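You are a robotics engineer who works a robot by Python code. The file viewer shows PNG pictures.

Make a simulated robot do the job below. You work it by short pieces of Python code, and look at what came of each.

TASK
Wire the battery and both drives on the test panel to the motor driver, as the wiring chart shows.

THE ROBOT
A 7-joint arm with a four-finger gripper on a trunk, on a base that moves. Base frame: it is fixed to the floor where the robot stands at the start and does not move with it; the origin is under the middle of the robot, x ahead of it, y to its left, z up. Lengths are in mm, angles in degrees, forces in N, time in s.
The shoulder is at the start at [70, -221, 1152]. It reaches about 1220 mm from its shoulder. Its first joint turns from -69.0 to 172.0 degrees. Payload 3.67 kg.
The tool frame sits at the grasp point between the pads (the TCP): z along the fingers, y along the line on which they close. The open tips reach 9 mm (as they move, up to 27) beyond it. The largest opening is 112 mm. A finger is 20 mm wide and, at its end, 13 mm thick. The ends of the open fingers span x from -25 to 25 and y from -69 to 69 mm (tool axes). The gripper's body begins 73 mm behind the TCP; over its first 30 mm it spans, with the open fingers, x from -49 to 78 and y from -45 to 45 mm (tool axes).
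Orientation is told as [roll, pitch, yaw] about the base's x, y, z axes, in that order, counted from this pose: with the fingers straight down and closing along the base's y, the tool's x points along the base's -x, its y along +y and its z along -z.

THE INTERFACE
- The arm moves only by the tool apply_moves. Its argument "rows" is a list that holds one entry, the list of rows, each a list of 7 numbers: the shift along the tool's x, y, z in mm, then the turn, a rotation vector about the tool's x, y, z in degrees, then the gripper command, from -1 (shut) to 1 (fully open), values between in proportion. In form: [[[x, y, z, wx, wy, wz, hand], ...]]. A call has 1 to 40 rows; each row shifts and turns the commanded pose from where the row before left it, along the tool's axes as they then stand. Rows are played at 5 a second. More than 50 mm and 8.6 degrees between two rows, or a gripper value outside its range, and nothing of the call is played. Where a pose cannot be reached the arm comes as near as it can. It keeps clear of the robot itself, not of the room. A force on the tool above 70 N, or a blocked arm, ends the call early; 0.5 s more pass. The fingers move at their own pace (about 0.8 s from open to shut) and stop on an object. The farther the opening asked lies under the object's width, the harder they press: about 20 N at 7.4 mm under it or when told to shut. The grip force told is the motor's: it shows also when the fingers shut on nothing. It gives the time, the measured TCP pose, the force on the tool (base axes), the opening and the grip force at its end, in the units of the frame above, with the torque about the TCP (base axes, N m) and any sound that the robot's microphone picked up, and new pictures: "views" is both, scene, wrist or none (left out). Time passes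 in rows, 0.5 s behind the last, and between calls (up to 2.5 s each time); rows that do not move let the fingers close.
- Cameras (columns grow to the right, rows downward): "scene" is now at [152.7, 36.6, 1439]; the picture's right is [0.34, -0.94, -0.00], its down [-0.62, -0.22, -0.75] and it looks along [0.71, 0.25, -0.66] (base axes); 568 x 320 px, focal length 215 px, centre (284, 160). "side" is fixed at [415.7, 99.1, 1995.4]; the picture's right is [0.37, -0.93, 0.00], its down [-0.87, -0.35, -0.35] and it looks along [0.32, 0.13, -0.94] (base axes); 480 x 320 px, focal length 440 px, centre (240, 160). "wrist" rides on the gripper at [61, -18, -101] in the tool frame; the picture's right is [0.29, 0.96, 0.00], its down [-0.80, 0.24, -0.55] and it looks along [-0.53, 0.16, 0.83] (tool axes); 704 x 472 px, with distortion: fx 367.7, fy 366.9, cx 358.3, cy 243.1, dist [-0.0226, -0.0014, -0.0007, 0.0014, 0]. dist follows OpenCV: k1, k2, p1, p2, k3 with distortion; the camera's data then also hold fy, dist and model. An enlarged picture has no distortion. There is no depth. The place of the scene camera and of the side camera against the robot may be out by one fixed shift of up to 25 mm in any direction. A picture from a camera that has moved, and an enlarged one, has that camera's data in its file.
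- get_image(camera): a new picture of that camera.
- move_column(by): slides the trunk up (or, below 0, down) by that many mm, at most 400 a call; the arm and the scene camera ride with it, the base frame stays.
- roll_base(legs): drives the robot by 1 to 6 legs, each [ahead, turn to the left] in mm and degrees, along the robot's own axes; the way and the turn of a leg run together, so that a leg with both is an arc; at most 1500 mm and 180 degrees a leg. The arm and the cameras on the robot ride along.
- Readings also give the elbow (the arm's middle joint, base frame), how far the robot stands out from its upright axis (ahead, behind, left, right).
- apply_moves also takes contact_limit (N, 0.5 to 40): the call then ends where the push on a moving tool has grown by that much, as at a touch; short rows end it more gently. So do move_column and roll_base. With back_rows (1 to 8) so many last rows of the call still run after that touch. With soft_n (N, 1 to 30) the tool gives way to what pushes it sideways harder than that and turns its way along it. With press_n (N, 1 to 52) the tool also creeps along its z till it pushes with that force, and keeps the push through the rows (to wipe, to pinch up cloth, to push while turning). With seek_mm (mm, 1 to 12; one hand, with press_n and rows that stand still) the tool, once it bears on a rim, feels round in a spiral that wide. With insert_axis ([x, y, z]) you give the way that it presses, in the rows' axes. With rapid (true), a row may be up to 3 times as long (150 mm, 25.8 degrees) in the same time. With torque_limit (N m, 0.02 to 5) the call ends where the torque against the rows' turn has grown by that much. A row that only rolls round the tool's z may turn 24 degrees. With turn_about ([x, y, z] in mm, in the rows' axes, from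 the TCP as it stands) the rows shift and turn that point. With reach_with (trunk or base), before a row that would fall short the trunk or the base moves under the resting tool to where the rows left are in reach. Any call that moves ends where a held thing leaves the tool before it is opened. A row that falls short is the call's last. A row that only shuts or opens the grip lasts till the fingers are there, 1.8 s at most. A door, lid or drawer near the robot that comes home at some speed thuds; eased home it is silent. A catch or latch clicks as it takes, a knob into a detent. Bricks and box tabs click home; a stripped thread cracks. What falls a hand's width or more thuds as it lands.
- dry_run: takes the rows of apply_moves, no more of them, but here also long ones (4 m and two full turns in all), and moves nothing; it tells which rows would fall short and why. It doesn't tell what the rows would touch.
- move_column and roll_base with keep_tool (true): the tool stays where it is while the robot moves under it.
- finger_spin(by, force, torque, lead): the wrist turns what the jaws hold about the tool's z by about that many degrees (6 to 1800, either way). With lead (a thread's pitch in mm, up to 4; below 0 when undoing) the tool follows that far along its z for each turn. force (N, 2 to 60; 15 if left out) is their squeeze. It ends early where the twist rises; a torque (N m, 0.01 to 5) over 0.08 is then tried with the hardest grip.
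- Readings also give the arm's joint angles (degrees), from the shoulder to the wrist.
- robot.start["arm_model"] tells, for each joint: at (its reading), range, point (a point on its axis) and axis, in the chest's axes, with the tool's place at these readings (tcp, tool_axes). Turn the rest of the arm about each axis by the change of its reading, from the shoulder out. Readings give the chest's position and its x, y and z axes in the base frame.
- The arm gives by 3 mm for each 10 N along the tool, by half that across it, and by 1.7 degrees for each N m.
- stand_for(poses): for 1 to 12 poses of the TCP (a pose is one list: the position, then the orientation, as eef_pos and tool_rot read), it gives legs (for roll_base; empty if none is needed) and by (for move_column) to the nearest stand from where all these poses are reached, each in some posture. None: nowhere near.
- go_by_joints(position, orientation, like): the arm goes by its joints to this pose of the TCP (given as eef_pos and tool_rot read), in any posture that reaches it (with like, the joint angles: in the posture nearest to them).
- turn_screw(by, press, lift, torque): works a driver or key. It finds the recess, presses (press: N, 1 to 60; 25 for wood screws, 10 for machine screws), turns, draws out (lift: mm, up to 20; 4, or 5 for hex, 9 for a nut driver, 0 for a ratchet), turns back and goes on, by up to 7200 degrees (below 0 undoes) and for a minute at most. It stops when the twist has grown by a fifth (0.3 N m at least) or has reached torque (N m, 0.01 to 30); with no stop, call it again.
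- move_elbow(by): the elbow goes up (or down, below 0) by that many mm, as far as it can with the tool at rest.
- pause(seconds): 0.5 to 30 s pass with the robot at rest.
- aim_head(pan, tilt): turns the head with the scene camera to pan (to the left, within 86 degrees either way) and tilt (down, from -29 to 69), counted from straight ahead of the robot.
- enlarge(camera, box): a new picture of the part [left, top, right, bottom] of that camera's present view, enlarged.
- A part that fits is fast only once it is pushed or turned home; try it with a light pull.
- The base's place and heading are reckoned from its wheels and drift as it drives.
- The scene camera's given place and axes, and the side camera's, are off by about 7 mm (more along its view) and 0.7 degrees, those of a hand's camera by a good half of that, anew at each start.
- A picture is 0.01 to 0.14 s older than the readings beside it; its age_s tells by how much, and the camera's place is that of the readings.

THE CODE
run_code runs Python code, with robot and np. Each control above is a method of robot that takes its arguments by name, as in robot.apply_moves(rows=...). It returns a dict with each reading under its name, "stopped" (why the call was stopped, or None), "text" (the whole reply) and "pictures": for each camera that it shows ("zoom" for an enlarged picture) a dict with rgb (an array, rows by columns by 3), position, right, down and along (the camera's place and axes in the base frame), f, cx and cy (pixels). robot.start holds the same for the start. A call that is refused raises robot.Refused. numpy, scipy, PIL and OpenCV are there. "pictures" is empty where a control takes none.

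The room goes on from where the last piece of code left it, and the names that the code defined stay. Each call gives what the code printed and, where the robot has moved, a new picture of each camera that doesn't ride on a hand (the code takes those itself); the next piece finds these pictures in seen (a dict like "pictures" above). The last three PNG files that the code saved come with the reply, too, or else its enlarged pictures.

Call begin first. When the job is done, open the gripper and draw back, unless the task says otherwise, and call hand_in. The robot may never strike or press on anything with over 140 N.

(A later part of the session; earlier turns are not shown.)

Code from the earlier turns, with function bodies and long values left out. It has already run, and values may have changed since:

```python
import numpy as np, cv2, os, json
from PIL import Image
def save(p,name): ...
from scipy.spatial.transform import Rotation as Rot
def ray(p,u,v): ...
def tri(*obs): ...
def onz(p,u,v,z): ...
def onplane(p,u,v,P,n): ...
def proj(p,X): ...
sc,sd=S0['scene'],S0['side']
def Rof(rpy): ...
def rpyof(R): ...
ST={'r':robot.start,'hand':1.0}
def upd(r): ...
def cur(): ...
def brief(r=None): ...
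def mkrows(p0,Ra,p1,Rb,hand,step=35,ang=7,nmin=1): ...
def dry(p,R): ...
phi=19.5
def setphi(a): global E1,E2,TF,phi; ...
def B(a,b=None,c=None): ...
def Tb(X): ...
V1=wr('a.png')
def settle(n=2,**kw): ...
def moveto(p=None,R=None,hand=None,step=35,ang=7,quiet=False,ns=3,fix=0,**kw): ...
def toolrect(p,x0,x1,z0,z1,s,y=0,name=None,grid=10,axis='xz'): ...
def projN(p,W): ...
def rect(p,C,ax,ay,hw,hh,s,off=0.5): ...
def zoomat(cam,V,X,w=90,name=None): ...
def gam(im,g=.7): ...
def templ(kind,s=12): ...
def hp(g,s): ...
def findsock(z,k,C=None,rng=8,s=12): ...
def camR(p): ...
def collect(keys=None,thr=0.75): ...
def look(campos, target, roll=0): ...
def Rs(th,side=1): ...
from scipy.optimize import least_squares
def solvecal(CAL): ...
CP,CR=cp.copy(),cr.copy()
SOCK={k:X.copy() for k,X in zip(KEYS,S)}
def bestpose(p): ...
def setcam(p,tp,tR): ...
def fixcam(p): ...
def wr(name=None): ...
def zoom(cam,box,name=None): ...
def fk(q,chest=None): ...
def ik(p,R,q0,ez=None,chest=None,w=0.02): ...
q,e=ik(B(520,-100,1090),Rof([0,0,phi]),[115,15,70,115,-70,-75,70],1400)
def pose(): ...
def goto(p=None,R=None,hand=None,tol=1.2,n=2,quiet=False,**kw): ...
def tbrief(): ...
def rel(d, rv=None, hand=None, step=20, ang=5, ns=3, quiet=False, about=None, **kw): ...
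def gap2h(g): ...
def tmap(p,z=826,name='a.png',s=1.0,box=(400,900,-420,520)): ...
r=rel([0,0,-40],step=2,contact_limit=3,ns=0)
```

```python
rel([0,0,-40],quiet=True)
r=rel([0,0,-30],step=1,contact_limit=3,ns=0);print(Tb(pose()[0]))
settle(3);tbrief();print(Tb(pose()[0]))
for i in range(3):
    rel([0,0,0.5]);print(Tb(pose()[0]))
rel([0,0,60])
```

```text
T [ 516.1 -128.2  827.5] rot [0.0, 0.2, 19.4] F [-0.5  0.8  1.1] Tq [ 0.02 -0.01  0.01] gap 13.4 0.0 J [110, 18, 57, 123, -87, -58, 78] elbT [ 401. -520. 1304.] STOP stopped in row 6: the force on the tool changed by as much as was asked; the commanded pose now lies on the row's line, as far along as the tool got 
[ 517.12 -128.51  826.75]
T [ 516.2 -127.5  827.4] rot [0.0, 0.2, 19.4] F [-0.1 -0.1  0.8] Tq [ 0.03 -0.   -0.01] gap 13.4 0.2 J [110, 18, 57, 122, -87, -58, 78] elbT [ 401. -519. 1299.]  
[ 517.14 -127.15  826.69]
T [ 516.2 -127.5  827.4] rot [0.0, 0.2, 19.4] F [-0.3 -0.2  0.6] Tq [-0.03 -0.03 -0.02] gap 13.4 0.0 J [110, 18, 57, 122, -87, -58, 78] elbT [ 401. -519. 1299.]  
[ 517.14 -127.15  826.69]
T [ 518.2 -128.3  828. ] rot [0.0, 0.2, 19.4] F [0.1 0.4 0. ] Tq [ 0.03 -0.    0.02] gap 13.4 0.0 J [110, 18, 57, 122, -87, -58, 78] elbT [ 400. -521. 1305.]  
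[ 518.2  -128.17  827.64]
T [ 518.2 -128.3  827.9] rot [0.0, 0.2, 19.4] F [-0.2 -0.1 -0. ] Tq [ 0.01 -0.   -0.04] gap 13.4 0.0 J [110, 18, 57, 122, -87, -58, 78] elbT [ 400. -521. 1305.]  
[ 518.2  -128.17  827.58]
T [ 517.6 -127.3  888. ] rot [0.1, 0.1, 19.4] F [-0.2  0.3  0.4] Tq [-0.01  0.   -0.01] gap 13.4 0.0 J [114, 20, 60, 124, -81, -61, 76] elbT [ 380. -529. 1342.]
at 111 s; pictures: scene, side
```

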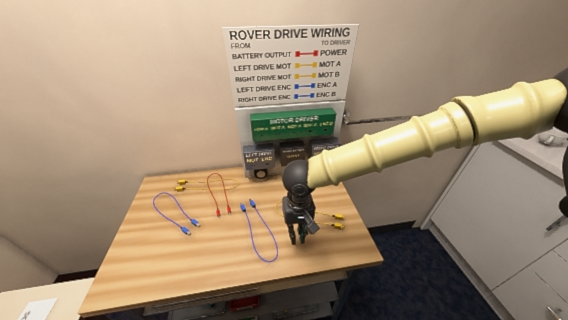

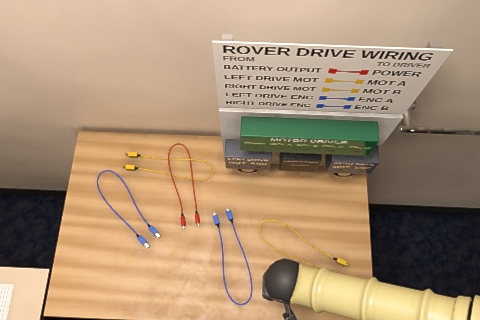

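```python
ZT=800.0
def Rg(psi,th=0):
    # tool over the table, its -x along the plug direction psi (deg from e1), leaning back by th
    return Rof([0,-th,phi+psi])
def camover(X,psi,th,dist):
    # tool pose that puts X on the line through image point (350,200)
    R=Rg(psi,th);d=R@CR@np.array([-0.02,-0.12,1]);d/=np.linalg.norm(d)
    return np.array(X)-d*dist-R@CP,R
tmap(sd,z=800+8+17,name=None)
MV={}
for i,(psi,th) in enumerate([(0,-20),(0,15),(70,10)]):
    p,R=camover(B(690,50,808),psi,th,230);print(Tb(p));goto(p,R,hand=1,n=0)
    V=wr();MV[i]=V;save(V,'abc'[i]+'.png')
    MV[i,'b']=zoomat('wrist',V,B(695,10,808),150);MV[i,'r']=zoomat('wrist',V,B(680,100,808),150)
```

```text
[684.75  43.87 913.64]
T [684.2  41.1 915.1] rot [0.1, 19.8, 19.6] F [0.2 0.3 0.1] Tq [0.01 0.02 0.  ] gap 111.7 0.0 J [104, -4, 70, 80, -55, -83, 55] elbT [ 492. -334. 1262.]  
[625.11  43.87 891.52]
T [624.9  46.4 892.7] rot [-0.1, -14.7, 19.4] F [0.1 0.1 0.1] Tq [-0.01 -0.01  0.06] gap 111.7 0.1 J [117, -2, 61, 109, -88, -54, 89] elbT [ 454. -341. 1368.]  
[676.14  -6.   896.86]
T [678.2  -6.6 895.9] rot [-0.1, -10.4, 90.2] F [-0.3 -0.3 -0. ] Tq [0. 0. 0.] gap 111.7 0.0 J [106, 9, 68, 100, -76, -58, -5] elbT [ 449. -443. 1281.]
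at 118 s; pictures: scene, side, a.png, b.png, c.png
```

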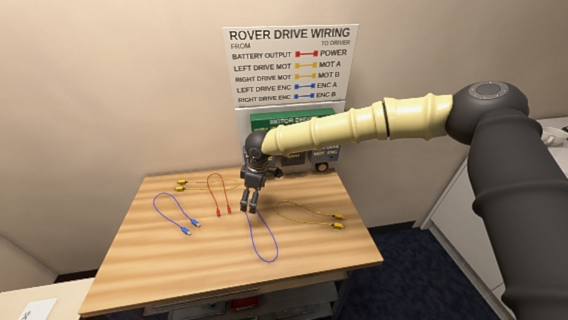

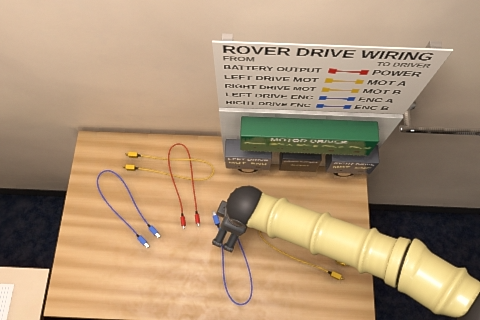

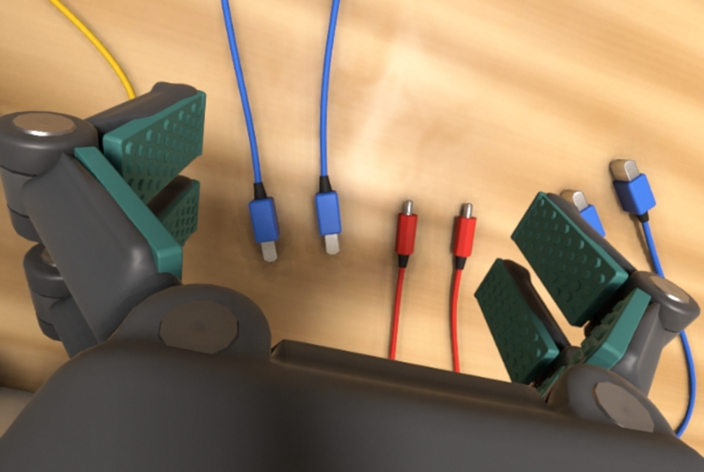

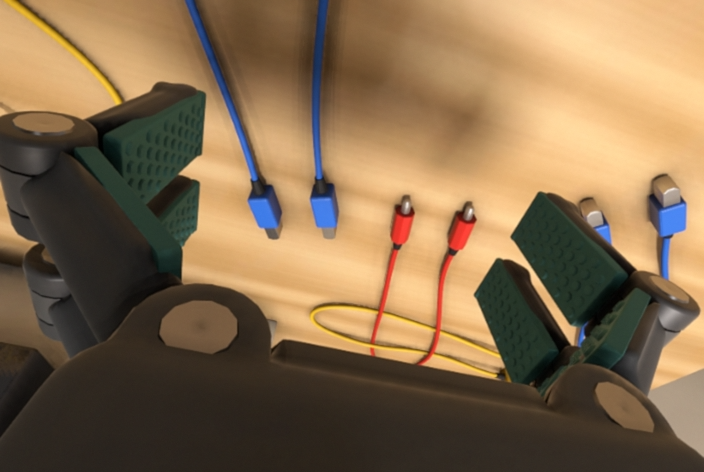

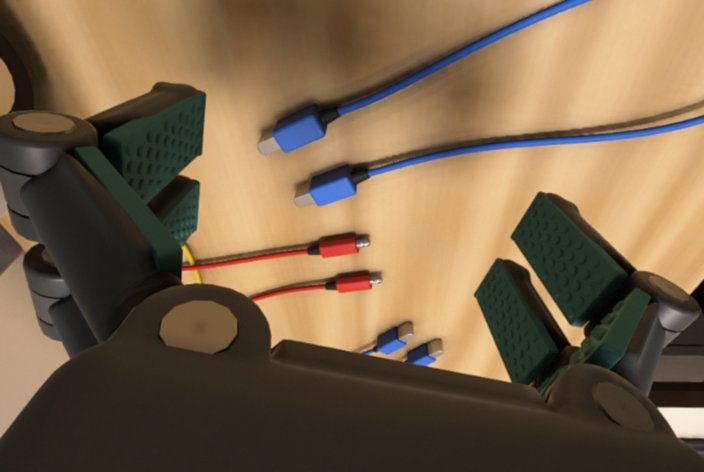

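```python
def ticks(im,hw,hh,s,g=5):
    im=im.copy()
    for x in range(-int(hw//g)*g,int(hw),g):
        X=int((x+hw)*s);cv2.line(im,(X,0),(X,8),(0,0,0));
        if x%10==0: cv2.putText(im,str(x),(X-8,20),0,.4,(0,0,0))
    for y in range(-int(hh//g)*g,int(hh),g):
        Y=int((y+hh)*s);cv2.line(im,(0,Y),(8,Y),(0,0,0));
        if y%10==0: cv2.putText(im,str(y),(10,Y+4),0,.4,(0,0,0))
    return im
a=ticks(rect(MV[0,'b'],B(690,10,817),-E2,-E1,40,35,8),40,35,8)
b=ticks(rect(MV[0,'r'],B(680,100,812),-E2,-E1,40,35,8),40,35,8)
Image.fromarray(np.hstack([a,b])).save('a.png')
save(MV[2,'b'],'b.png');save(MV[2,'r'],'c.png')
```

```text
at 118 s; pictures: a.png, b.png, c.png
```

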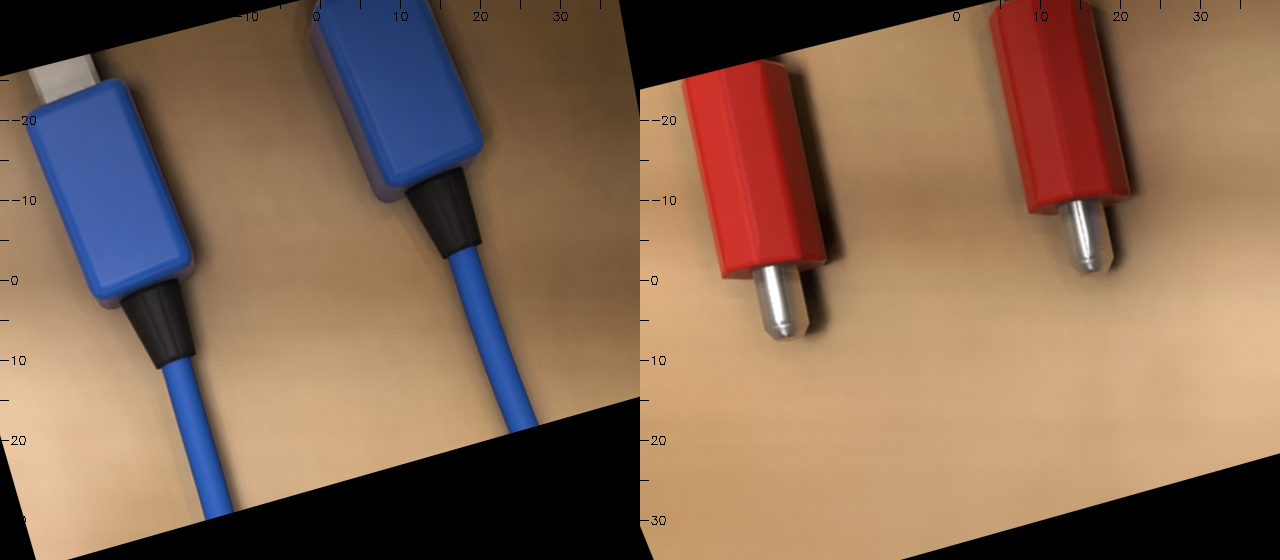

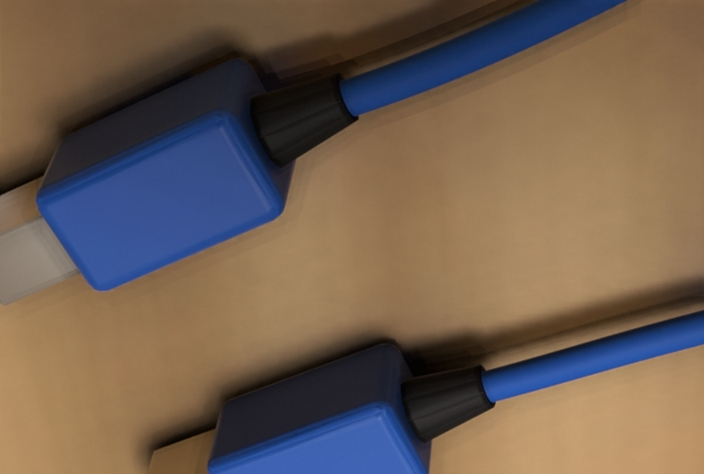

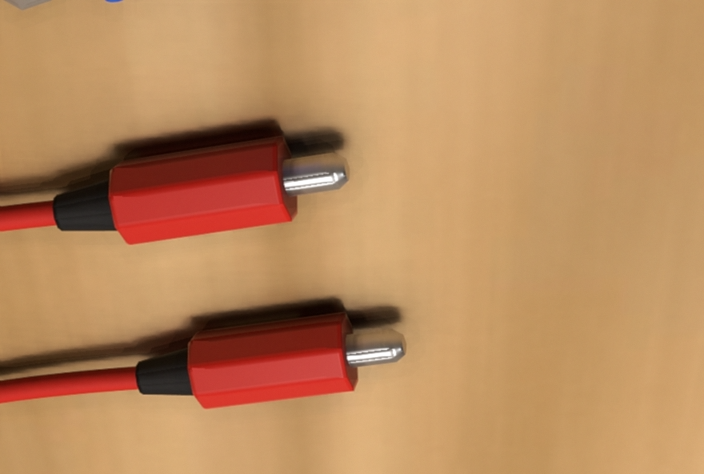

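```python
def cmask(im,col):
    h=cv2.cvtColor(cv2.GaussianBlur(im,(0,0),0.7),cv2.COLOR_RGB2HSV).astype(int);H,S_,V_=h[...,0],h[...,1],h[...,2]
    i=cv2.GaussianBlur(im,(0,0),0.7).astype(float);r,g,b=i[...,0],i[...,1],i[...,2]
    if col=='b': m=(b>r*1.02+2)&(b>g*1.08+2)
    elif col=='r': m=((H<6)|(H>170))&(S_>150)&(V_>35)
    else: m=(H>=17)&(H<32)&(S_>195)&(V_>45)
    return m.astype('u1')
SPH=np.array([[np.cos(a)*np.cos(b),np.sin(a)*np.cos(b),np.sin(b)] for a in np.arange(0,6.28,np.pi/4) for b in(-np.pi/4,0,np.pi/4)]+[[0,0,1],[0,0,-1]])
DIM=dict(b=[26,13,17.],y=[24,13,20.],r=[26,12.5,12.5])
def bodypts(col,d=None):
    L,t,w=DIM[col] if d is None else d
    if col=='r':
        rr=t/2/np.cos(np.pi/8);return np.array([[a,rr*np.cos(q),rr*np.sin(q)] for a in(0,-L) for q in np.pi/8+np.arange(8)*np.pi/4])
    r=1.5;C=np.array([[a,b,c] for a in(-r,-L+r) for b in(t/2-r,r-t/2) for c in(w/2-r,r-w/2)])
    return (C[:,None]+r*SPH[None]).reshape(-1,3)
def pR(x): return TF@Rot.from_euler('ZYX',x[3:6],degrees=True).as_matrix()
def hull(p,W):
    u,v=projN(p,W);P=np.c_[u,v];return P[cv2.convexHull(P.astype('f4'),returnPoints=False)[:,0]]
def sdist(Hh,Q):
    A=Hh;Bv=np.roll(Hh,-1,0)-Hh;n=np.c_[Bv[:,1],-Bv[:,0]];l=np.linalg.norm(n,axis=1);k=l>1e-6;n=n[k]/l[k,None];A=A[k]
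    if ((Hh.mean(0)-A)*n).sum(1).mean()>0:n=-n
    return (Q@n.T-(A*n).sum(1)).max(1)
def contour(p,col,X):
    m=cmask(p['rgb'],col);sc=p['f']/((X-p['position'])@p['along'])
    k=int(sc*5.2)|1;mo=cv2.morphologyEx(cv2.morphologyEx(m,cv2.MORPH_CLOSE,np.ones((3,3),'u1')),cv2.MORPH_OPEN,cv2.getStructuringElement(cv2.MORPH_ELLIPSE,(k,k)))
    n,lab,st,ce=cv2.connectedComponentsWithStats(mo)
    if n<2: return None
    i=1+np.argmin(np.linalg.norm(ce[1:]-proj(p,X),axis=1))
    k=int(sc*2.5)|1;mm=cv2.dilate((lab==i).astype('u1'),np.ones((k,k),'u1'))&m
    c=max(cv2.findContours(mm,cv2.RETR_EXTERNAL,cv2.CHAIN_APPROX_NONE)[0],key=len)[:,0].astype(float)+.5
    c=c[(c[:,0]>2)&(c[:,1]>2)&(c[:,0]<m.shape[1]-2)&(c[:,1]<m.shape[0]-2)]
    return c[::max(1,len(c)//200)],sc,ce[i]
def drawhull(p,W,im=None,c=(255,255,255)):
    im=p['rgb'].copy() if im is None else im
    cv2.polylines(im,[np.round((hull(p,W)-.5)*16).astype('i4')],True,c,1,cv2.LINE_AA,4);return im
def fitplug(ps,col,x0,dims=False,sig=(1.0,3,3),recenter=True):
    # x = front-face centre (table frame), yaw, pitch, roll
    x0=np.array(x0,float);cen=lambda x:B(x[:3])-pR(x)[:,0]*DIM[col][0]/2
    cs=[contour(p,col,cen(x0)) for p in ps]
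    if recenter: x0[:2]+=Tb(onz(ps[0],*cs[0][2],cen(x0)[2])-cen(x0))[:2]
    def res(x):
        d=x[6:9] if dims else DIM[col];W=bodypts(col,d)@pR(x).T+B(x[:3]);r=[]
        for p,(c,sc,_) in zip(ps,cs): r.append((sdist(hull(p,W),c)+.5)/sc/0.15)
        r=np.concatenate(r);r=np.sign(r)*np.sqrt(np.log1p(r*r))*.35
        return np.r_[r,(x[2]-ZT-d[2 if col!='r' else 1]/2)/sig[0],x[4]/sig[1],x[5]/sig[2]]
    x=np.r_[x0,DIM[col]] if dims else x0
    best=min((least_squares(res,x+np.r_[0,0,0,dy,np.zeros(len(x)-4)],diff_step=None) for dy in(0,-8,8)),key=lambda s:s.cost)
    x=best.x;W=bodypts(col,x[6:9] if dims else None)@pR(x).T+B(x[:3]);ims=[]
    for p,(c,sc,_) in zip(ps,cs):
        im=drawhull(p,W)
        for q in c[::3]: cv2.circle(im,(int(q[0]),int(q[1])),1,(0,255,0))
        ims.append(im)
    return x,best.cost/len(ps),ims
MV[2,'b']=zoomat('wrist',MV[2],B(705,25,808),150)
x,c,ims=fitplug([MV[0],MV[1],MV[2],MV[2,'b']],'b',[716,42,808.5,20,0,0],dims=True);print(x,c)
Image.fromarray(ims[-1]).save('a.png');XB1=x
x,c,ims=fitplug([MV[0],MV[1],MV[2],MV[2,'r']],'r',[688,85,806,-168,0,0],dims=True);print(x,c)
Image.fromarray(ims[-1]).save('b.png');XR1=x
```

```text
[712.58  42.01 810.53  21.84   0.7   -0.41  25.13  12.38  17.18] 17.350221202211177
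[ 690.49   87.14  809.51 -170.78    3.23   -2.31   24.24   11.31   12.5 ] 15.473462513718939
at 118 s; pictures: a.png, b.png
```

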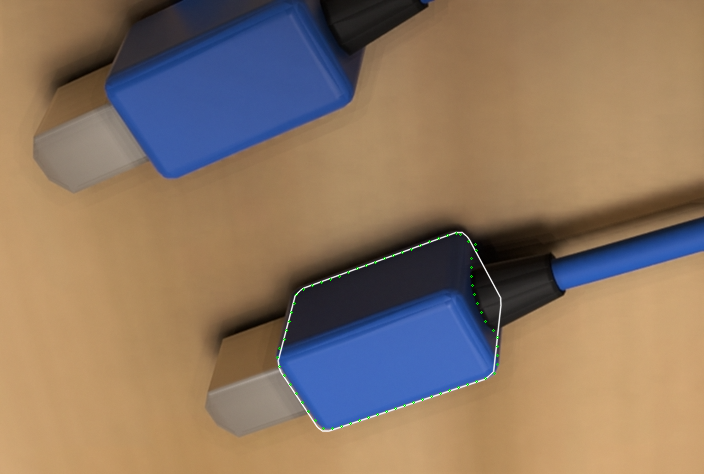

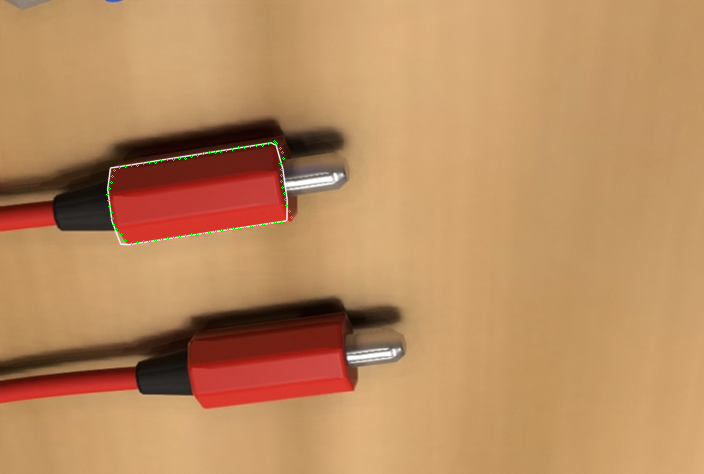

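```python
print(fitplug([MV[2,'b']],'b',XB1[:6],dims=True,sig=(.05,.3,.3))[:2])
print(fitplug([MV[2,'r']],'r',XR1[:6],dims=True,sig=(.05,.3,.3))[:2])
print(fitplug([MV[2,'r']],'r',[695,120,806,-168,0,0],dims=True,sig=(.05,.3,.3))[:2])
# yellow-left plugs
rel([-30,0,80],quiet=True)
p,R=camover(B(845,295,810),85,0,230);print(Tb(p),dry(p,R))
for name,(u,v) in dict(BL=(78,131),BR=(368,145)).items(): print(Tb(onz(sd,u,v,ZT+20)))
print(Tb(onz(V1,704,183,ZT)),Tb(onz(V1,490,113,ZT)))
```

```text
(array([713.04,  43.51, 808.53,  21.66,   0.02,  -0.01,  25.42,  12.79,  17.07]), np.float64(11.120016725290043))
(array([ 691.34,   90.84,  805.89, -167.96,    0.  ,    0.01,   24.26,   11.78,   12.5 ]), np.float64(8.845709018490025))
(array([ 682.79,  130.63,  805.74, -167.92,    0.01,   -0.  ,   24.49,   11.49,   12.5 ]), np.float64(6.99462463558509))
[847.53 253.56 907.47] would fall short: row 4 (row 4: joint 2 at its end (1 is at the shoulder); short by 50.0 mm and 2.0 degrees; no clear posture reaches the last pose from here; it does with the tool turned by [13.0, -8.0, 0.0] degrees about the base axes; with reach_with the robot looks for a place from which the rows are in reach)
[933.94 450.77 820.  ]
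[ 925.58 -394.47  820.  ]
[946.13 393.24 800.  ] [952.15  63.21 800.  ]
at 120 s; pictures: scene, side
```

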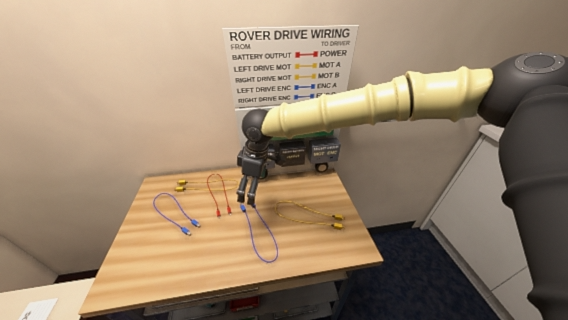

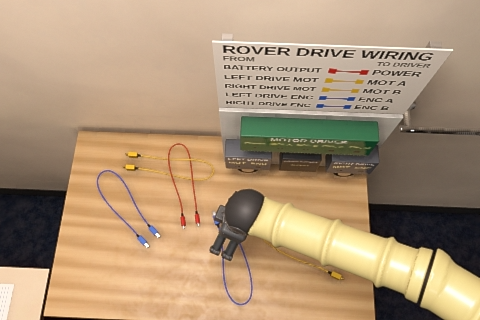

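```python
DIM['b']=[25.5,12.9,17.1];DIM['r']=[24.4,11.8,11.8]
V=wr();zoomat('wrist',V,B(845,135,803),130,'a.png')
zoom('side',[155,135,225,185],'b.png')
poses=[[*map(float,B(850,290,830)),*map(float,rpyof(Rg(88,8)))],[*map(float,B(880,290,830)),*map(float,rpyof(Rg(88,8)))],[*map(float,B(850,270,930)),*map(float,rpyof(Rg(88,8)))]]
print(robot.stand_for(poses=poses)['text'])
upd(robot.aim_head(pan=0,tilt=69));save(robot.get_image(camera='scene')['pictures']['scene'],'c.png')
upd(robot.aim_head(pan=10,tilt=38))
```

```text
legs: [[0.0, 45.0], [212.1, 0.0], [0.0, -45.0]]
by: 0.0
at 123 s; pictures: scene, side, a.png, b.png, c.png
```

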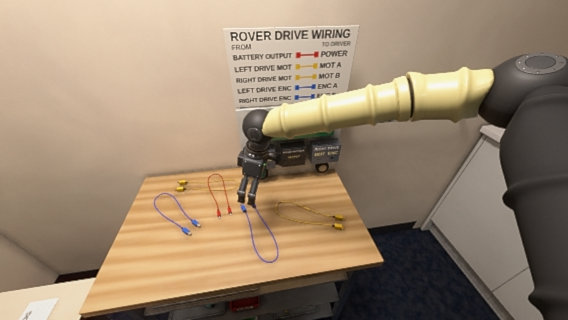

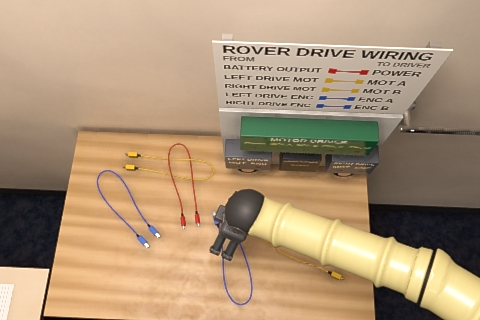

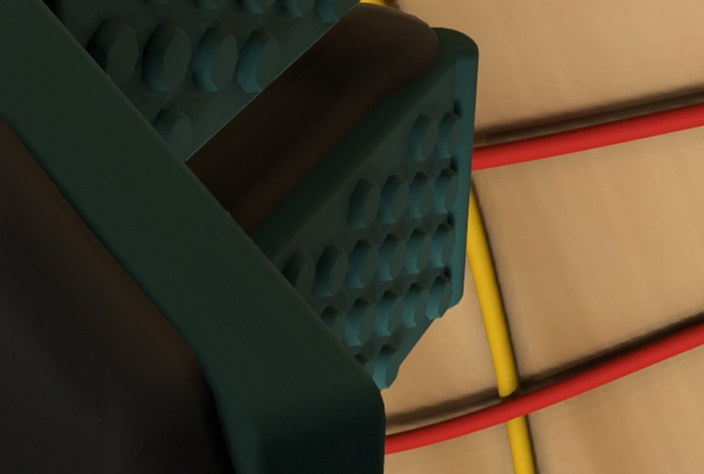

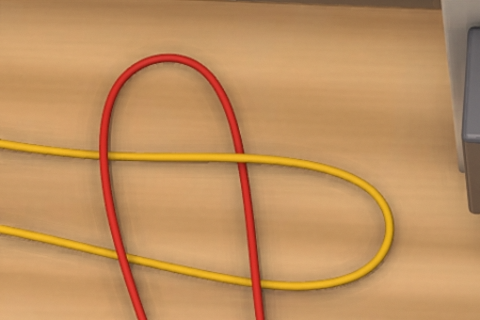

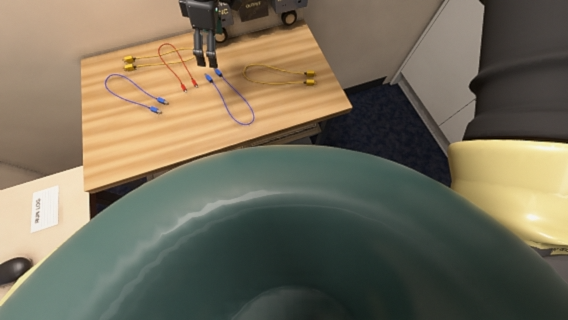

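```python
for hd in (20,28,35):
    Rz=Rot.from_euler('z',-hd,degrees=True).as_matrix()
    print('heading',hd)
    for nm,p,R,q0 in [('far',B(880,266,829),Rg(88,8),[100,0,70,60,-70,-70,0]),('far up',B(880,266,930),Rg(88,8),[100,0,70,60,-70,-70,0]),('near',B(840,266,829),Rg(88,8),[100,0,70,60,-70,-70,0]),
        ('RENC',SOCK['RENC']-40*E1-17*E2,Rs(8),[100,30,70,90,0,-70,0]),('LMOT',SOCK['LMOT']-40*E1-17*E2,Rs(8),[100,30,70,90,0,-70,0]),('ENCB',SOCK['ENCB']-40*E1-17*E2,Rs(8),[100,30,70,90,0,-70,0]),('yR',B(570,-280,829),Rg(-110,8),[110,20,60,120,-70,-70,170])]:
        q,e=ik(Rz@p,Rz@R,q0);print(' ',nm,q.round(),round(e,1),Tb(Rz.T@fk(q)[2][3]))
```

```text
heading 20
  far [ 92.  -6.  71.  51. -72. -70. -34.] 0.0 [ 584.52 -130.7  1154.39]
  far up [ 98.  -5.  74.  53. -69. -75. -33.] 0.0 [ 582.81 -139.58 1209.87]
  near [ 93.  -3.  70.  61. -73. -67. -27.] 0.0 [ 588.33 -157.64 1169.5 ]
  RENC [ 84.  64.  71.  81.  12. -67. -27.] 0.0 [ 328.16 -674.23 1111.87]
  LMOT [ 74.  48.  85.  96.  11. -35. -28.] 0.0 [ 432.95 -582.95 1047.54]
  ENCB [ 94.  67.  72.  90.  10. -60. -16.] 0.0 [ 311.59 -684.99 1158.41]
  yR [135.  27.  13. 126. -74. -38. 172.] 0.0 [ 426.59 -449.6  1458.89]
heading 28
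  far [ 93.   6.  70.  60. -73. -67. -29.] 0.0 [ 619.31 -151.68 1169.69]
  far up [ 99.   7.  72.  62. -70. -73. -28.] 0.0 [ 615.74 -161.15 1223.12]
  near [ 95.   8.  69.  69. -74. -65. -23.] 0.0 [ 620.58 -172.09 1183.38]
  RENC [ 86.  75.  67.  85.  14. -67. -29.] 0.0 [ 335.76 -675.34 1126.73]
  LMOT [ 74.  59.  84. 100.  16. -34. -33.] 0.0 [ 448.57 -589.59 1065.78]
  ENCB [ 97.  79.  70.  94.   9. -60. -16.] 0.0 [ 311.86 -687.3  1156.36]
  yR [141.  27.  -0. 130. -73. -30. 172.] 0.0 [ 452.8  -399.37 1488.07]
heading 35
  far [ 95.  16.  68.  67. -74. -66. -25.] 0.0 [ 645.95 -164.37 1181.99]
  far up [101.  17.  71.  69. -71. -71. -25.] 0.0 [ 641.03 -174.89 1233.2 ]
  near [ 96.  17.  67.  75. -75. -64. -19.] 0.0 [ 645.83 -180.86 1194.65]
  RENC [ 89.  85.  63.  87.  14. -68. -30.] 0.0 [ 339.14 -671.97 1134.59]
  LMOT [ 76.  68.  80. 104.  23. -35. -39.] 0.0 [ 462.62 -589.9  1090.14]
  ENCB [ 99.  89.  69.  96.   6. -60. -14.] 0.0 [ 308.59 -684.77 1146.2 ]
  yR [  23.   79.  147.  132. -104.  -98.  172.] 4.3 [ 333.63 -665.23 1057.59]
at 123 s; pictures: none, as the robot has not moved
```

```python
goto(B(580,-100,1050),Rof([0,-20,phi]),n=0)
r=upd(robot.roll_base(legs=[[0,20]]));print(r['text'])
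upd(robot.aim_head(pan=-8,tilt=38))
IDEAL=dict(LMOT=(163.2,910),LENC=(107.1,910),BAT=(0,910),RMOT=(-107.1,910),RENC=(-163.2,910),PWR=(120.1,1045),MOTA=(60,1045),MOTB=(0,1045),ENCA=(-60,1045),ENCB=(-120.1,1045))
PC=np.array([825.7,-179.2,0.1])
def setsock():
    for k,(a,z) in IDEAL.items(): SOCK[k]=B(PC+[0,a,z])
setsock()
def collect(keys=None,thr=0.72,rng=8):
    V=wr();o={}
    for k in keys or SOCK:
        if (SOCK[k]-V['position'])@V['along']<30: continue
        u,v=proj(V,SOCK[k])
        if not(15<u<689 and 15<v<385): continue
        z=zoomat('wrist',V,SOCK[k],110);X,s_=findsock(z,k,rng=rng)
        if s_>thr:
            c=camR(z).T@(X-z['position']);o[k]=c[:2]/c[2];print(k,Tb(X-SOCK[k])[1:].round(1),end='; ')
    V['obs']=o;print();return V
p,R=look((540,-200,1000),(829,-180,1000),0);goto(p,R,n=0);LOC=[collect(rng=12)];save(LOC[0],'a.png')
```

```text
T [ 580.5  -98.9 1049.3] rot [-0.1, -19.7, 19.2] F [-0.5 -0.3 -0.1] Tq [ 0.01 -0.01  0.03] gap 111.7 0.1 J [132, 18, 63, 123, -82, -56, 80] elbT [ 317. -485. 1472.]  
time: 127.5
eef_pos: [511.1, 292.8, 1049.5]
tool_rot: [-0.2, -19.7, 39.1]
wrist_force: [-0.5, 0.3, -0.3]
ft_torque: [-0.01, 0.0, 0.0]
finger_gap: 111.7
gripper_force: 0.1
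joint angles: [131.6, 18.0, 62.6, 123.1, -82.2, -55.9, 79.9]
elbow: [552.2, -176.5, 1472.8]
trunk travel left (down, up): [-598.0, 242.0]
robot x, y, heading: [-1.7, 1.4, 20.2]
stands out: [628.0, 280.0, 300.0, 438.0]
chest position: [0.1, -0.3, 1150.1]
chest axes: [[0.9405, 0.3397, -0.0003], [-0.3397, 0.9405, -0.0002], [0.0002, 0.0003, 1.0]]
head pan, tilt: [10.1, 37.9]
T [ 660.8 -194.3  995. ] rot [-0.5, -57.3, 14.7] F [ 0.2 -0.3  0.2] Tq [-0.04  0.01  0.01] gap 111.7 0.0 J [132, 44, 37, 141, -149, -70, 119] elbT [ 387. -563. 1389.]  
LMOT [-0.2 -0.6]; LENC [-0.3 -0.4]; BAT [-0.6 -0.1]; RMOT [-0.8  0.3]; RENC [-0.7  0.4]; MOTA [-0.1  0.1]; MOTB [-0.3  0.3]; ENCA [-0.4  0.4]; ENCB [-0.4  0.5];
at 131 s; pictures: scene, side, a.png
```

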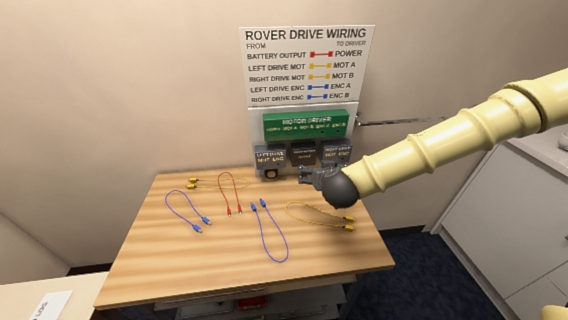

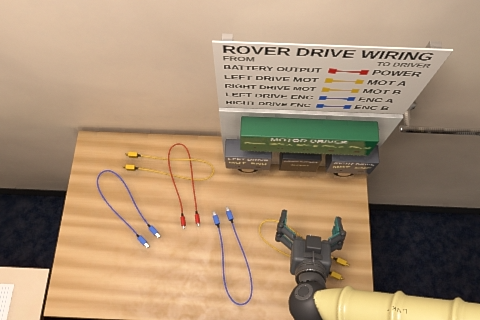

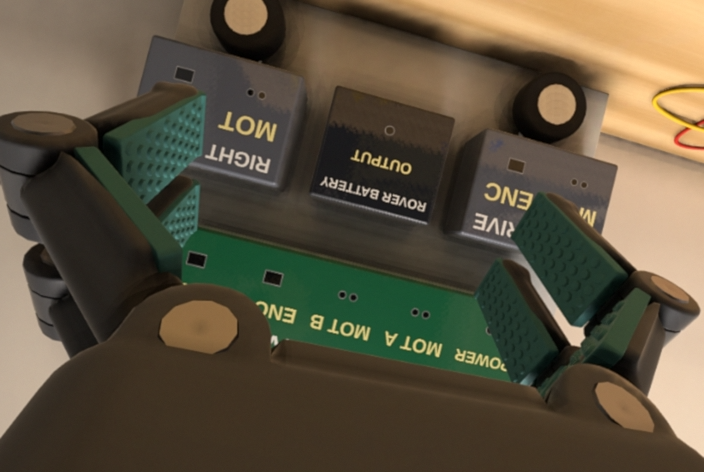

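```python
ZT=800.6;TIP=26.5
def grasppose(x,th,prot):
    R=Rg(x[3],th);d=B(np.cos(np.radians(x[3])),np.sin(np.radians(x[3])),0)
    P=B(x[0],x[1],ZT+50*np.sin(np.radians(th)))-d*prot
    return P-R@np.array([-25,0,TIP]),R
def curpsi():
    R=cur()[1];d=Tb(-R[:,0]);return np.degrees(np.arctan2(d[1],d[0]))
def swing(p,psi0,psi1,th0=0,th1=0,hand=None,step=35,ang=7,**kw):
    # go to p while yawing from psi0 to psi1 (unwrapped)
    p0,Ra=cur();p=np.array(p,float)
    if hand is not None: ST['hand']=hand
    n=max(1,int(np.ceil(abs(psi1-psi0)/60)));rows=[]
    for i in range(n):
        f=(i+1)/n;pb=p0+(p-p0)*f;Rb=Rg(psi0+(psi1-psi0)*f,th0+(th1-th0)*f)
        rows+=mkrows(p0+(p-p0)*i/n,Ra,pb,Rb,ST['hand'],step,ang);Ra=Rb
    rows+=[[0,0,0,0,0,0,float(ST['hand'])]]*3
    for j in range(0,len(rows),40):
        r=upd(robot.apply_moves(rows=[rows[j:j+40]],**kw))
        if r['stopped']: break
    tbrief();return r
def seeplug(col,x,name='a.png',w=150,**kw):
    x=np.array(x,float);V=wr();z=zoomat('wrist',V,B(x[:3])-pR(x)[:,0]*10,w)
    x,c,ims=fitplug([z],col,x,**{'sig':(.15,2,2),**kw});print('plug',x,round(c,1))
    if name: Image.fromarray(np.hstack([V['rgb'],ims[0][:472]])).save(name)
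    return x
goto(B(620,-50,1000),Rg(0,0),n=0)
xr=np.array([682.8,130.6,806.5,192,0,0])
p,R=grasppose(xr,0,5)
swing(p+[0,0,80],0,192,hand=gap2h(40))
xr=seeplug('r',xr)
```

```text
T [ 617.8  -49.  1002. ] rot [-0.1, -0.1, 19.4] F [-0.3  0.2  0.1] Tq [-0.01  0.03 -0.01] gap 111.7 0.1 J [129, 30, 53, 118, -65, -63, 72] elbT [ 449. -447. 1427.]  
T [713.  138.9 911.2] rot [-0.3, 0.0, -148.2] F [ 0.3  0.1 -0.4] Tq [-0.01 -0.01  0.01] gap 39.5 0.0 J [103, 14, 72, 94, -78, -74, -115] elbT [ 574. -305. 1252.]  
plug [680.37 127.18 806.49 191.79  -0.76   2.22] 11.9
at 140 s; pictures: scene, side, a.png
```

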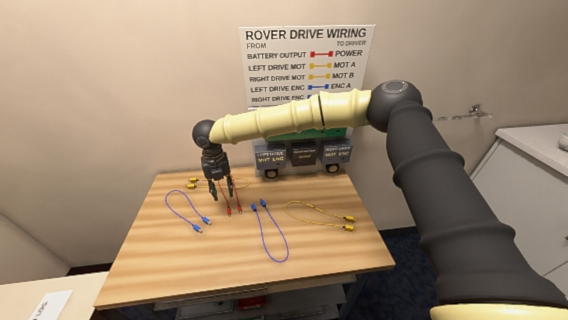

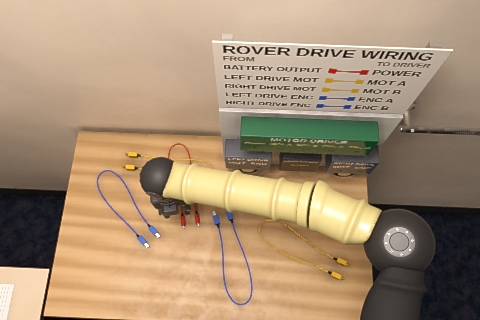

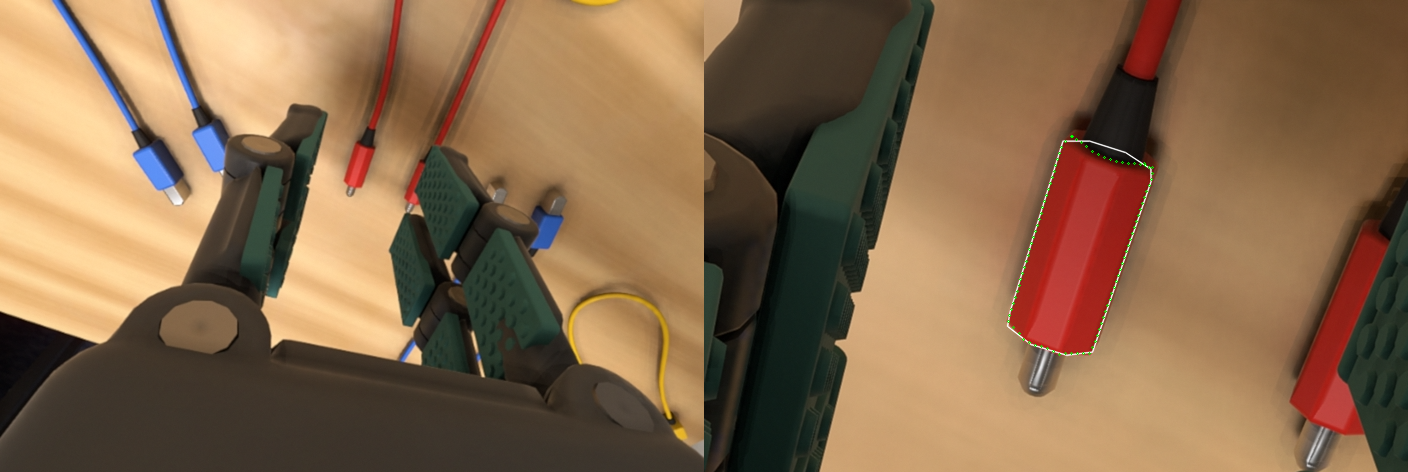

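```python
_contour0=contour
def contour(p,col,X):
    o=_contour0(p,col,X)
    if o is None: return o
    c,sc,ce=o;Hh=c[cv2.convexHull(c.astype('f4'),returnPoints=False)[:,0]]
    return c[sdist(Hh,c)>-max(1.2,0.15*sc)],sc,ce
cen=B(xr[:3])-pR(xr)[:,0]*12
ZS=[zoomat('wrist',wr(),cen,130)];ps=192
for psi in (120,40,-30,100):
    p,R=camover(cen,psi,0,215);swing(p,ps,psi);ps=psi
    ZS.append(zoomat('wrist',wr(),cen,130))
x,c,ims=fitplug(ZS,'r',xr,dims=True,sig=(10,1,1));print(x,c)
for z in ZS: print(fitplug([z],'r',x[:6],dims=True,sig=(.05,.3,.3))[:2])
Image.fromarray(np.vstack([np.hstack(ims[:2]),np.hstack(ims[2:4])])).save('a.png')
```

```text
T [713.1 101.4 888.1] rot [-0.1, 0.1, 139.3] F [-0.2  0.  -0.6] Tq [ 0.02 -0.02 -0.03] gap 39.5 0.0 J [106, 16, 66, 97, -77, -69, -44] elbT [ 565. -326. 1274.]  
T [668.2 104.  890.8] rot [-0.1, -0.2, 59.5] F [-0.1 -0.2 -0.2] Tq [-0.01  0.   -0.02] gap 39.5 0.1 J [112, 14, 60, 103, -73, -62, 39] elbT [ 554. -311. 1326.]  
T [661.6 143.3 890.2] rot [-0.5, 0.3, -10.4] F [-0.3  0.   0.2] Tq [-0.   -0.01 -0.01] gap 39.5 0.0 J [117, 6, 54, 101, -64, -56, 107] elbT [ 543. -245. 1371.]  
T [702.1  95.  892.2] rot [-0.2, -0.3, 119.7] F [-0.2 -0.2  0.1] Tq [-0.02 -0.02  0.01] gap 39.5 0.0 J [107, 16, 64, 99, -76, -67, -24] elbT [ 559. -332. 1287.]  
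[681.64 125.98 808.14 192.02  -0.22  -0.02  25.35  11.26  11.8 ] 17.372459556423134
(array([680.34, 127.16, 806.41, 191.88,  -0.  ,   0.01,  25.18,  11.62,  11.8 ]), np.float64(2.308409349922029))
(array([680.42, 126.84, 806.19, 191.85,  -0.  ,   0.  ,  25.18,  11.18,  11.8 ]), np.float64(2.1204056108008262))
(array([682.9 , 126.88, 806.32, 191.82,  -0.01,   0.  ,  24.79,  11.43,  11.8 ]), np.float64(2.834760370197556))
(array([683.22, 125.86, 806.3 , 192.  ,  -0.01,   0.  ,  24.57,  11.4 ,  11.8 ]), np.float64(5.2795823582074055))
(array([681.42, 126.59, 806.24, 191.91,   0.01,   0.  ,  26.11,  11.28,  11.8 ]), np.float64(2.4415839024989587))
at 154 s; pictures: scene, side, a.png
```

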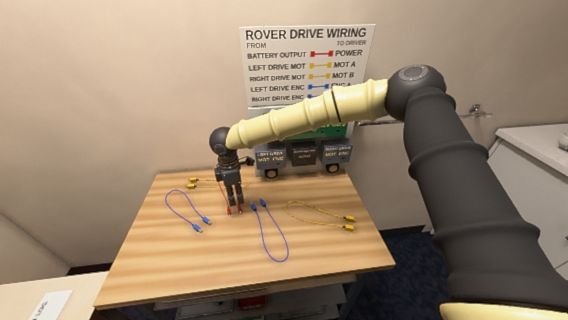

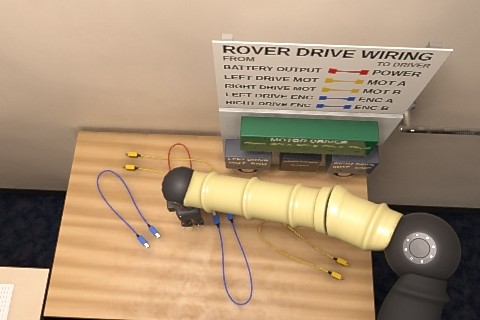

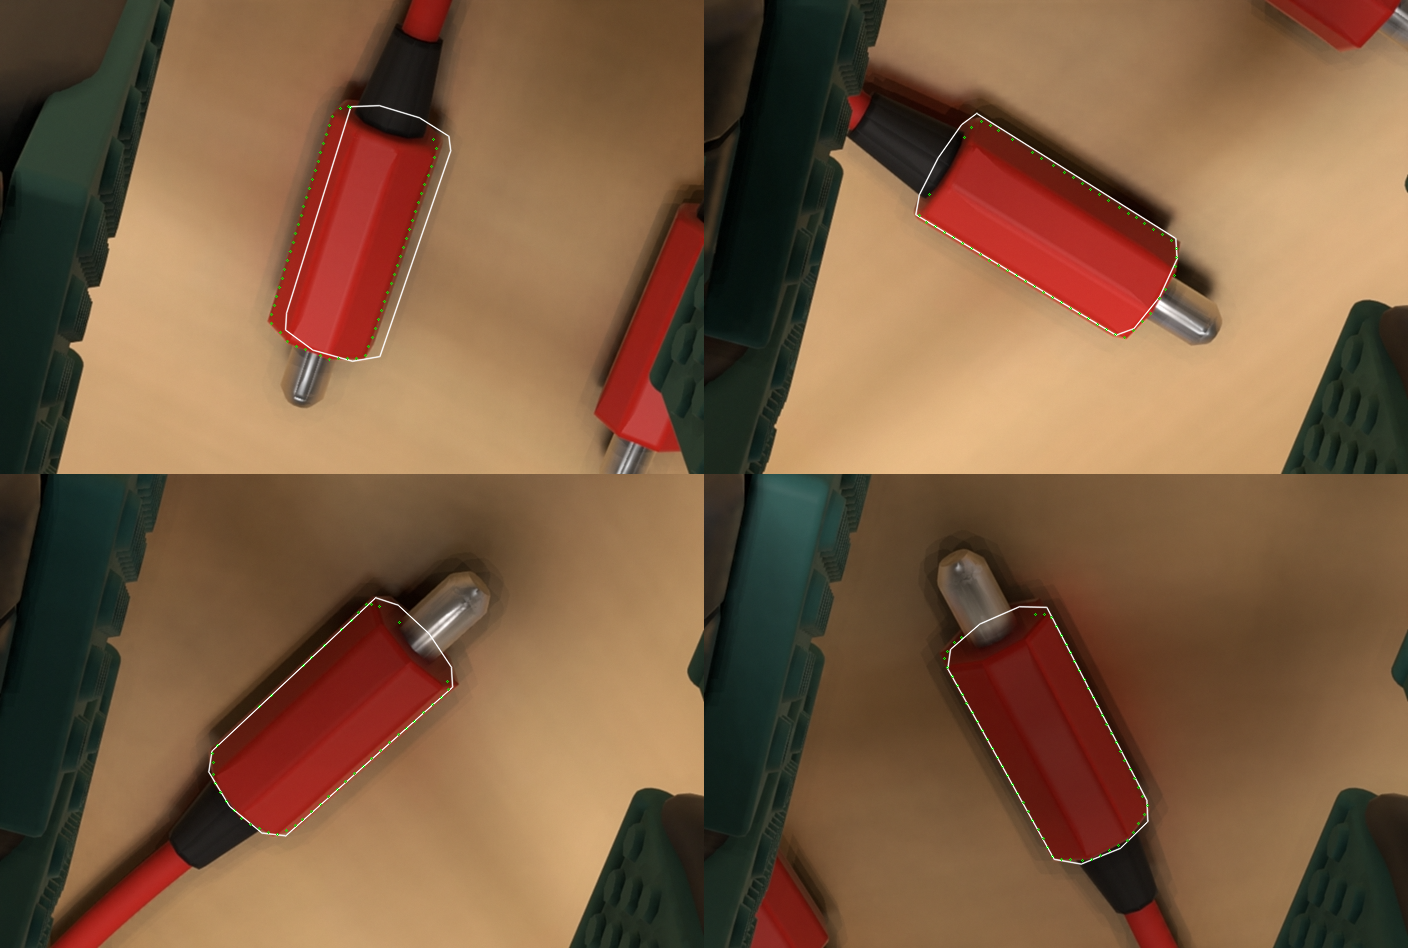

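```python
ZT=802.2;TIP=25.3;DIM['r']=[25.0,11.3,11.3]
xr=np.array([681.6,126.3,807.9,192,0,0])
def descend(x,th,prot,gap=28,up=0.4):
    p,R=grasppose(x,th,prot)
    goto(p+[0,0,26],R,hand=gap2h(gap),quiet=True)
    p0,R0_=pose();d=Tb(p-p0)
    r=rel([d[0],d[1],d[2]+5],step=4,contact_limit=3,ns=1,quiet=True)
    if r['stopped']: print('early touch');return False
    r=rel([0,0,-9],step=1,contact_limit=2,ns=0,quiet=True)
    rel([0,0,up],quiet=True);print('at',Tb(pose()[0]-p),'F',Tb(ST['r']['mean force']));return True
def grip(h=-1):
    ST['hand']=h;upd(robot.apply_moves(rows=[[[0,0,0,0,0,0,float(h)]]*6]));tbrief()
p,R=grasppose(xr,0,5);swing(p+[0,0,50],100,192)
descend(xr,0,5);wr('a.png')
```

```text
T [709.5 132.8 876.4] rot [0.3, 0.0, -148.9] F [-0.1 -0.2  0. ] Tq [-0.01  0.   -0.01] gap 39.5 0.0 J [101, 14, 70, 95, -80, -72, -114] elbT [ 578. -305. 1238.]  
T [712.1 132.4 828.7] rot [-0.2, 0.1, -148.3] F [-0.8 -1.2  0.5] Tq [-0.03  0.04  0.03] gap 27.6 0.1 J [98, 13, 68, 94, -83, -70, -114] elbT [ 587. -304. 1211.] STOP stopped in row 6: the force on the tool changed by as much as was asked; the commanded pose now lies on the row's line, as far along as the tool got 
at [-0.59  0.33 -0.4 ] F [-0.11  0.14  1.02]
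at 165 s; pictures: scene, side, a.png
```

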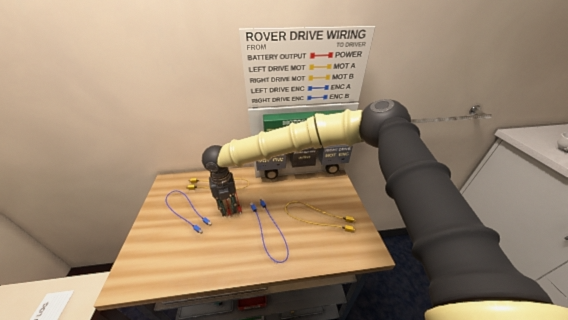

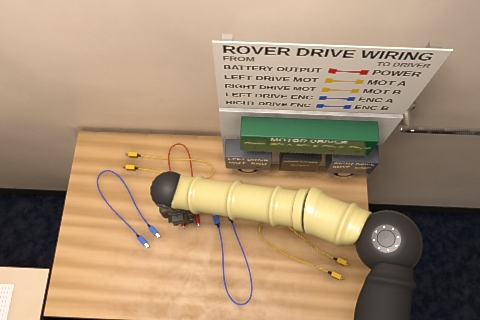

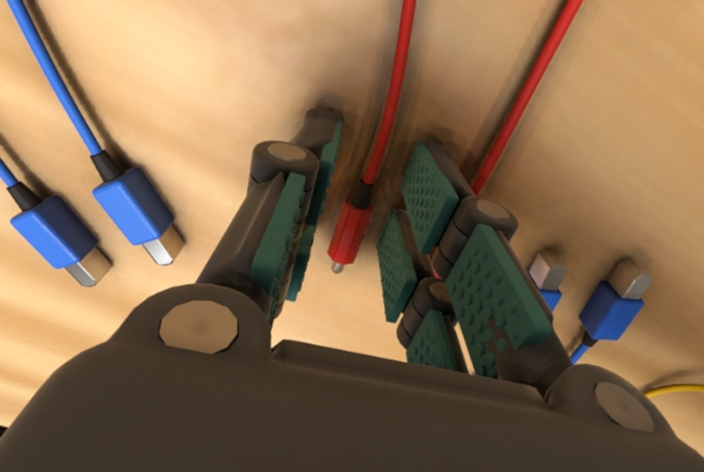

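```python
rel([0,0,0.5],quiet=True);grip();rel([0,0,30])
V=wr('a.png');zoom('wrist',[270,150,450,320],'b.png')
```

```text
T [712.2 134.1 827.9] rot [0.1, 0.0, -148.3] F [-0.2  0.  -0. ] Tq [-0.02 -0.   -0.04] gap 12.6 19.6 J [98, 13, 68, 94, -83, -70, -114] elbT [ 583. -301. 1208.]  
T [709.3 132.8 857. ] rot [0.1, 0.0, -148.3] F [0.3 0.1 0.3] Tq [-0.03 -0.01  0.  ] gap 12.6 19.6 J [100, 13, 69, 94, -81, -71, -114] elbT [ 580. -303. 1233.]
at 169 s; pictures: scene, side, a.png, b.png
```

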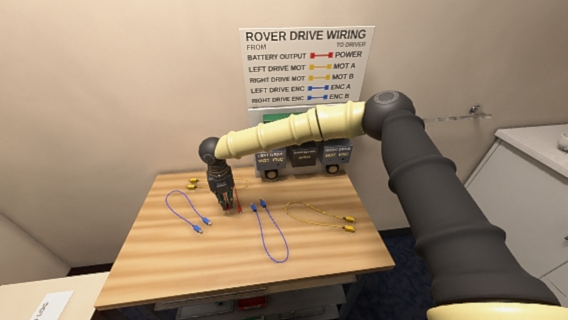

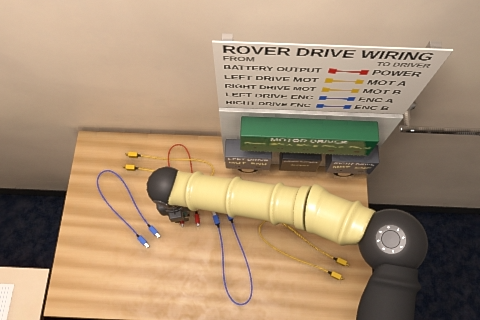

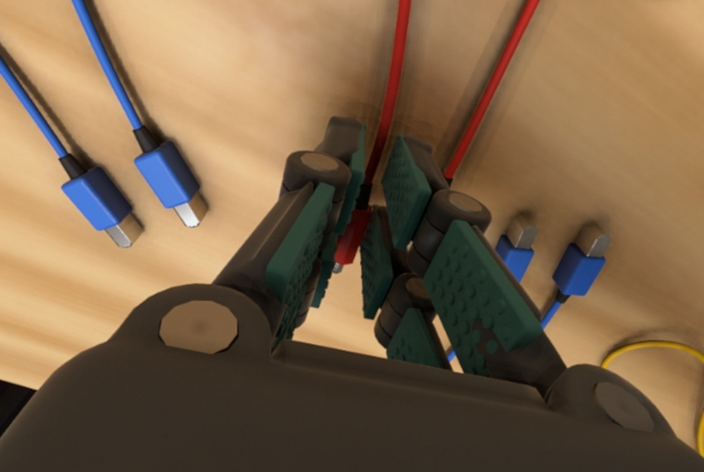

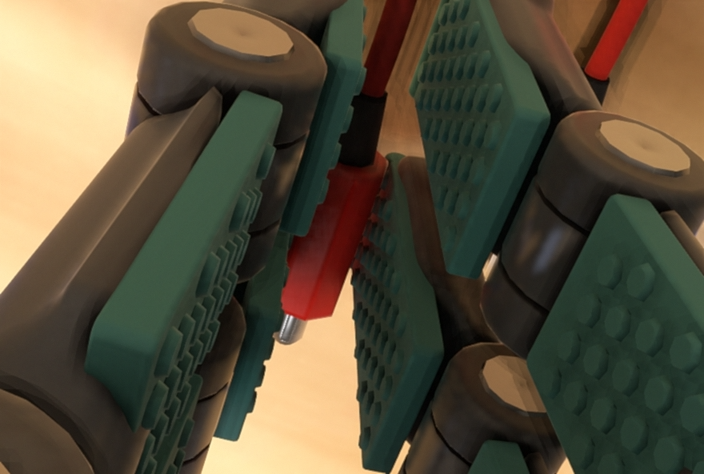

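```python
def scn(box=None,name='a.png',X=None,w=200):
    p=robot.get_image(camera='scene')['pictures']['scene']
    if X is not None: return zoomat('scene',p,X,w,name)
    return zoom('scene',box,name)
rel([70,0,130]);rel([0,0,120]);scn(X=B(800,150,900),w=260)
```

```text
T [781.5 133.8 989.1] rot [0.2, 0.0, -148.3] F [-0.1 -0.1 -0.1] Tq [-0.03  0.   -0.01] gap 12.6 20.0 J [105, 12, 75, 84, -74, -80, -124] elbT [ 571. -295. 1279.]  
T [ 780.3  131.8 1108.4] rot [0.2, 0.0, -148.3] F [-0.2  0.1 -0.1] Tq [-0.01  0.    0.04] gap 12.6 19.7 J [112, 12, 78, 80, -68, -87, -126] elbT [ 553. -293. 1337.]
at 174 s; pictures: scene, side, a.png
```

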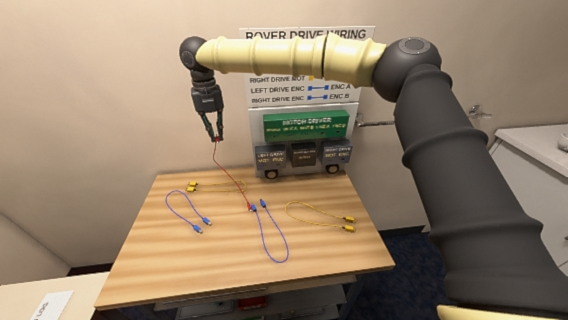

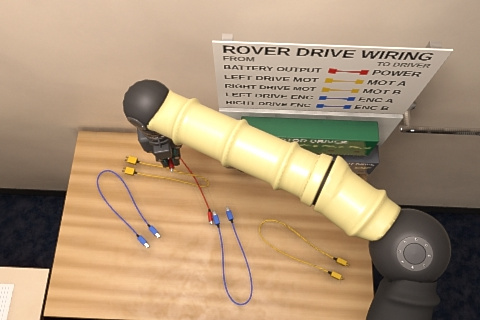

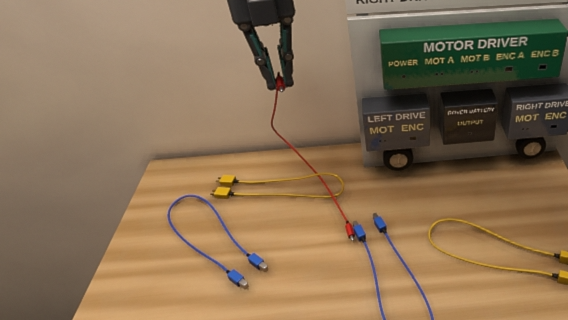

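```python
scn(X=B(800,100,850),w=110,name='a.png');zoom('side',[160,140,260,230],'b.png');wr('c.png')
```

```text
at 174 s; pictures: a.png, b.png, c.png
```

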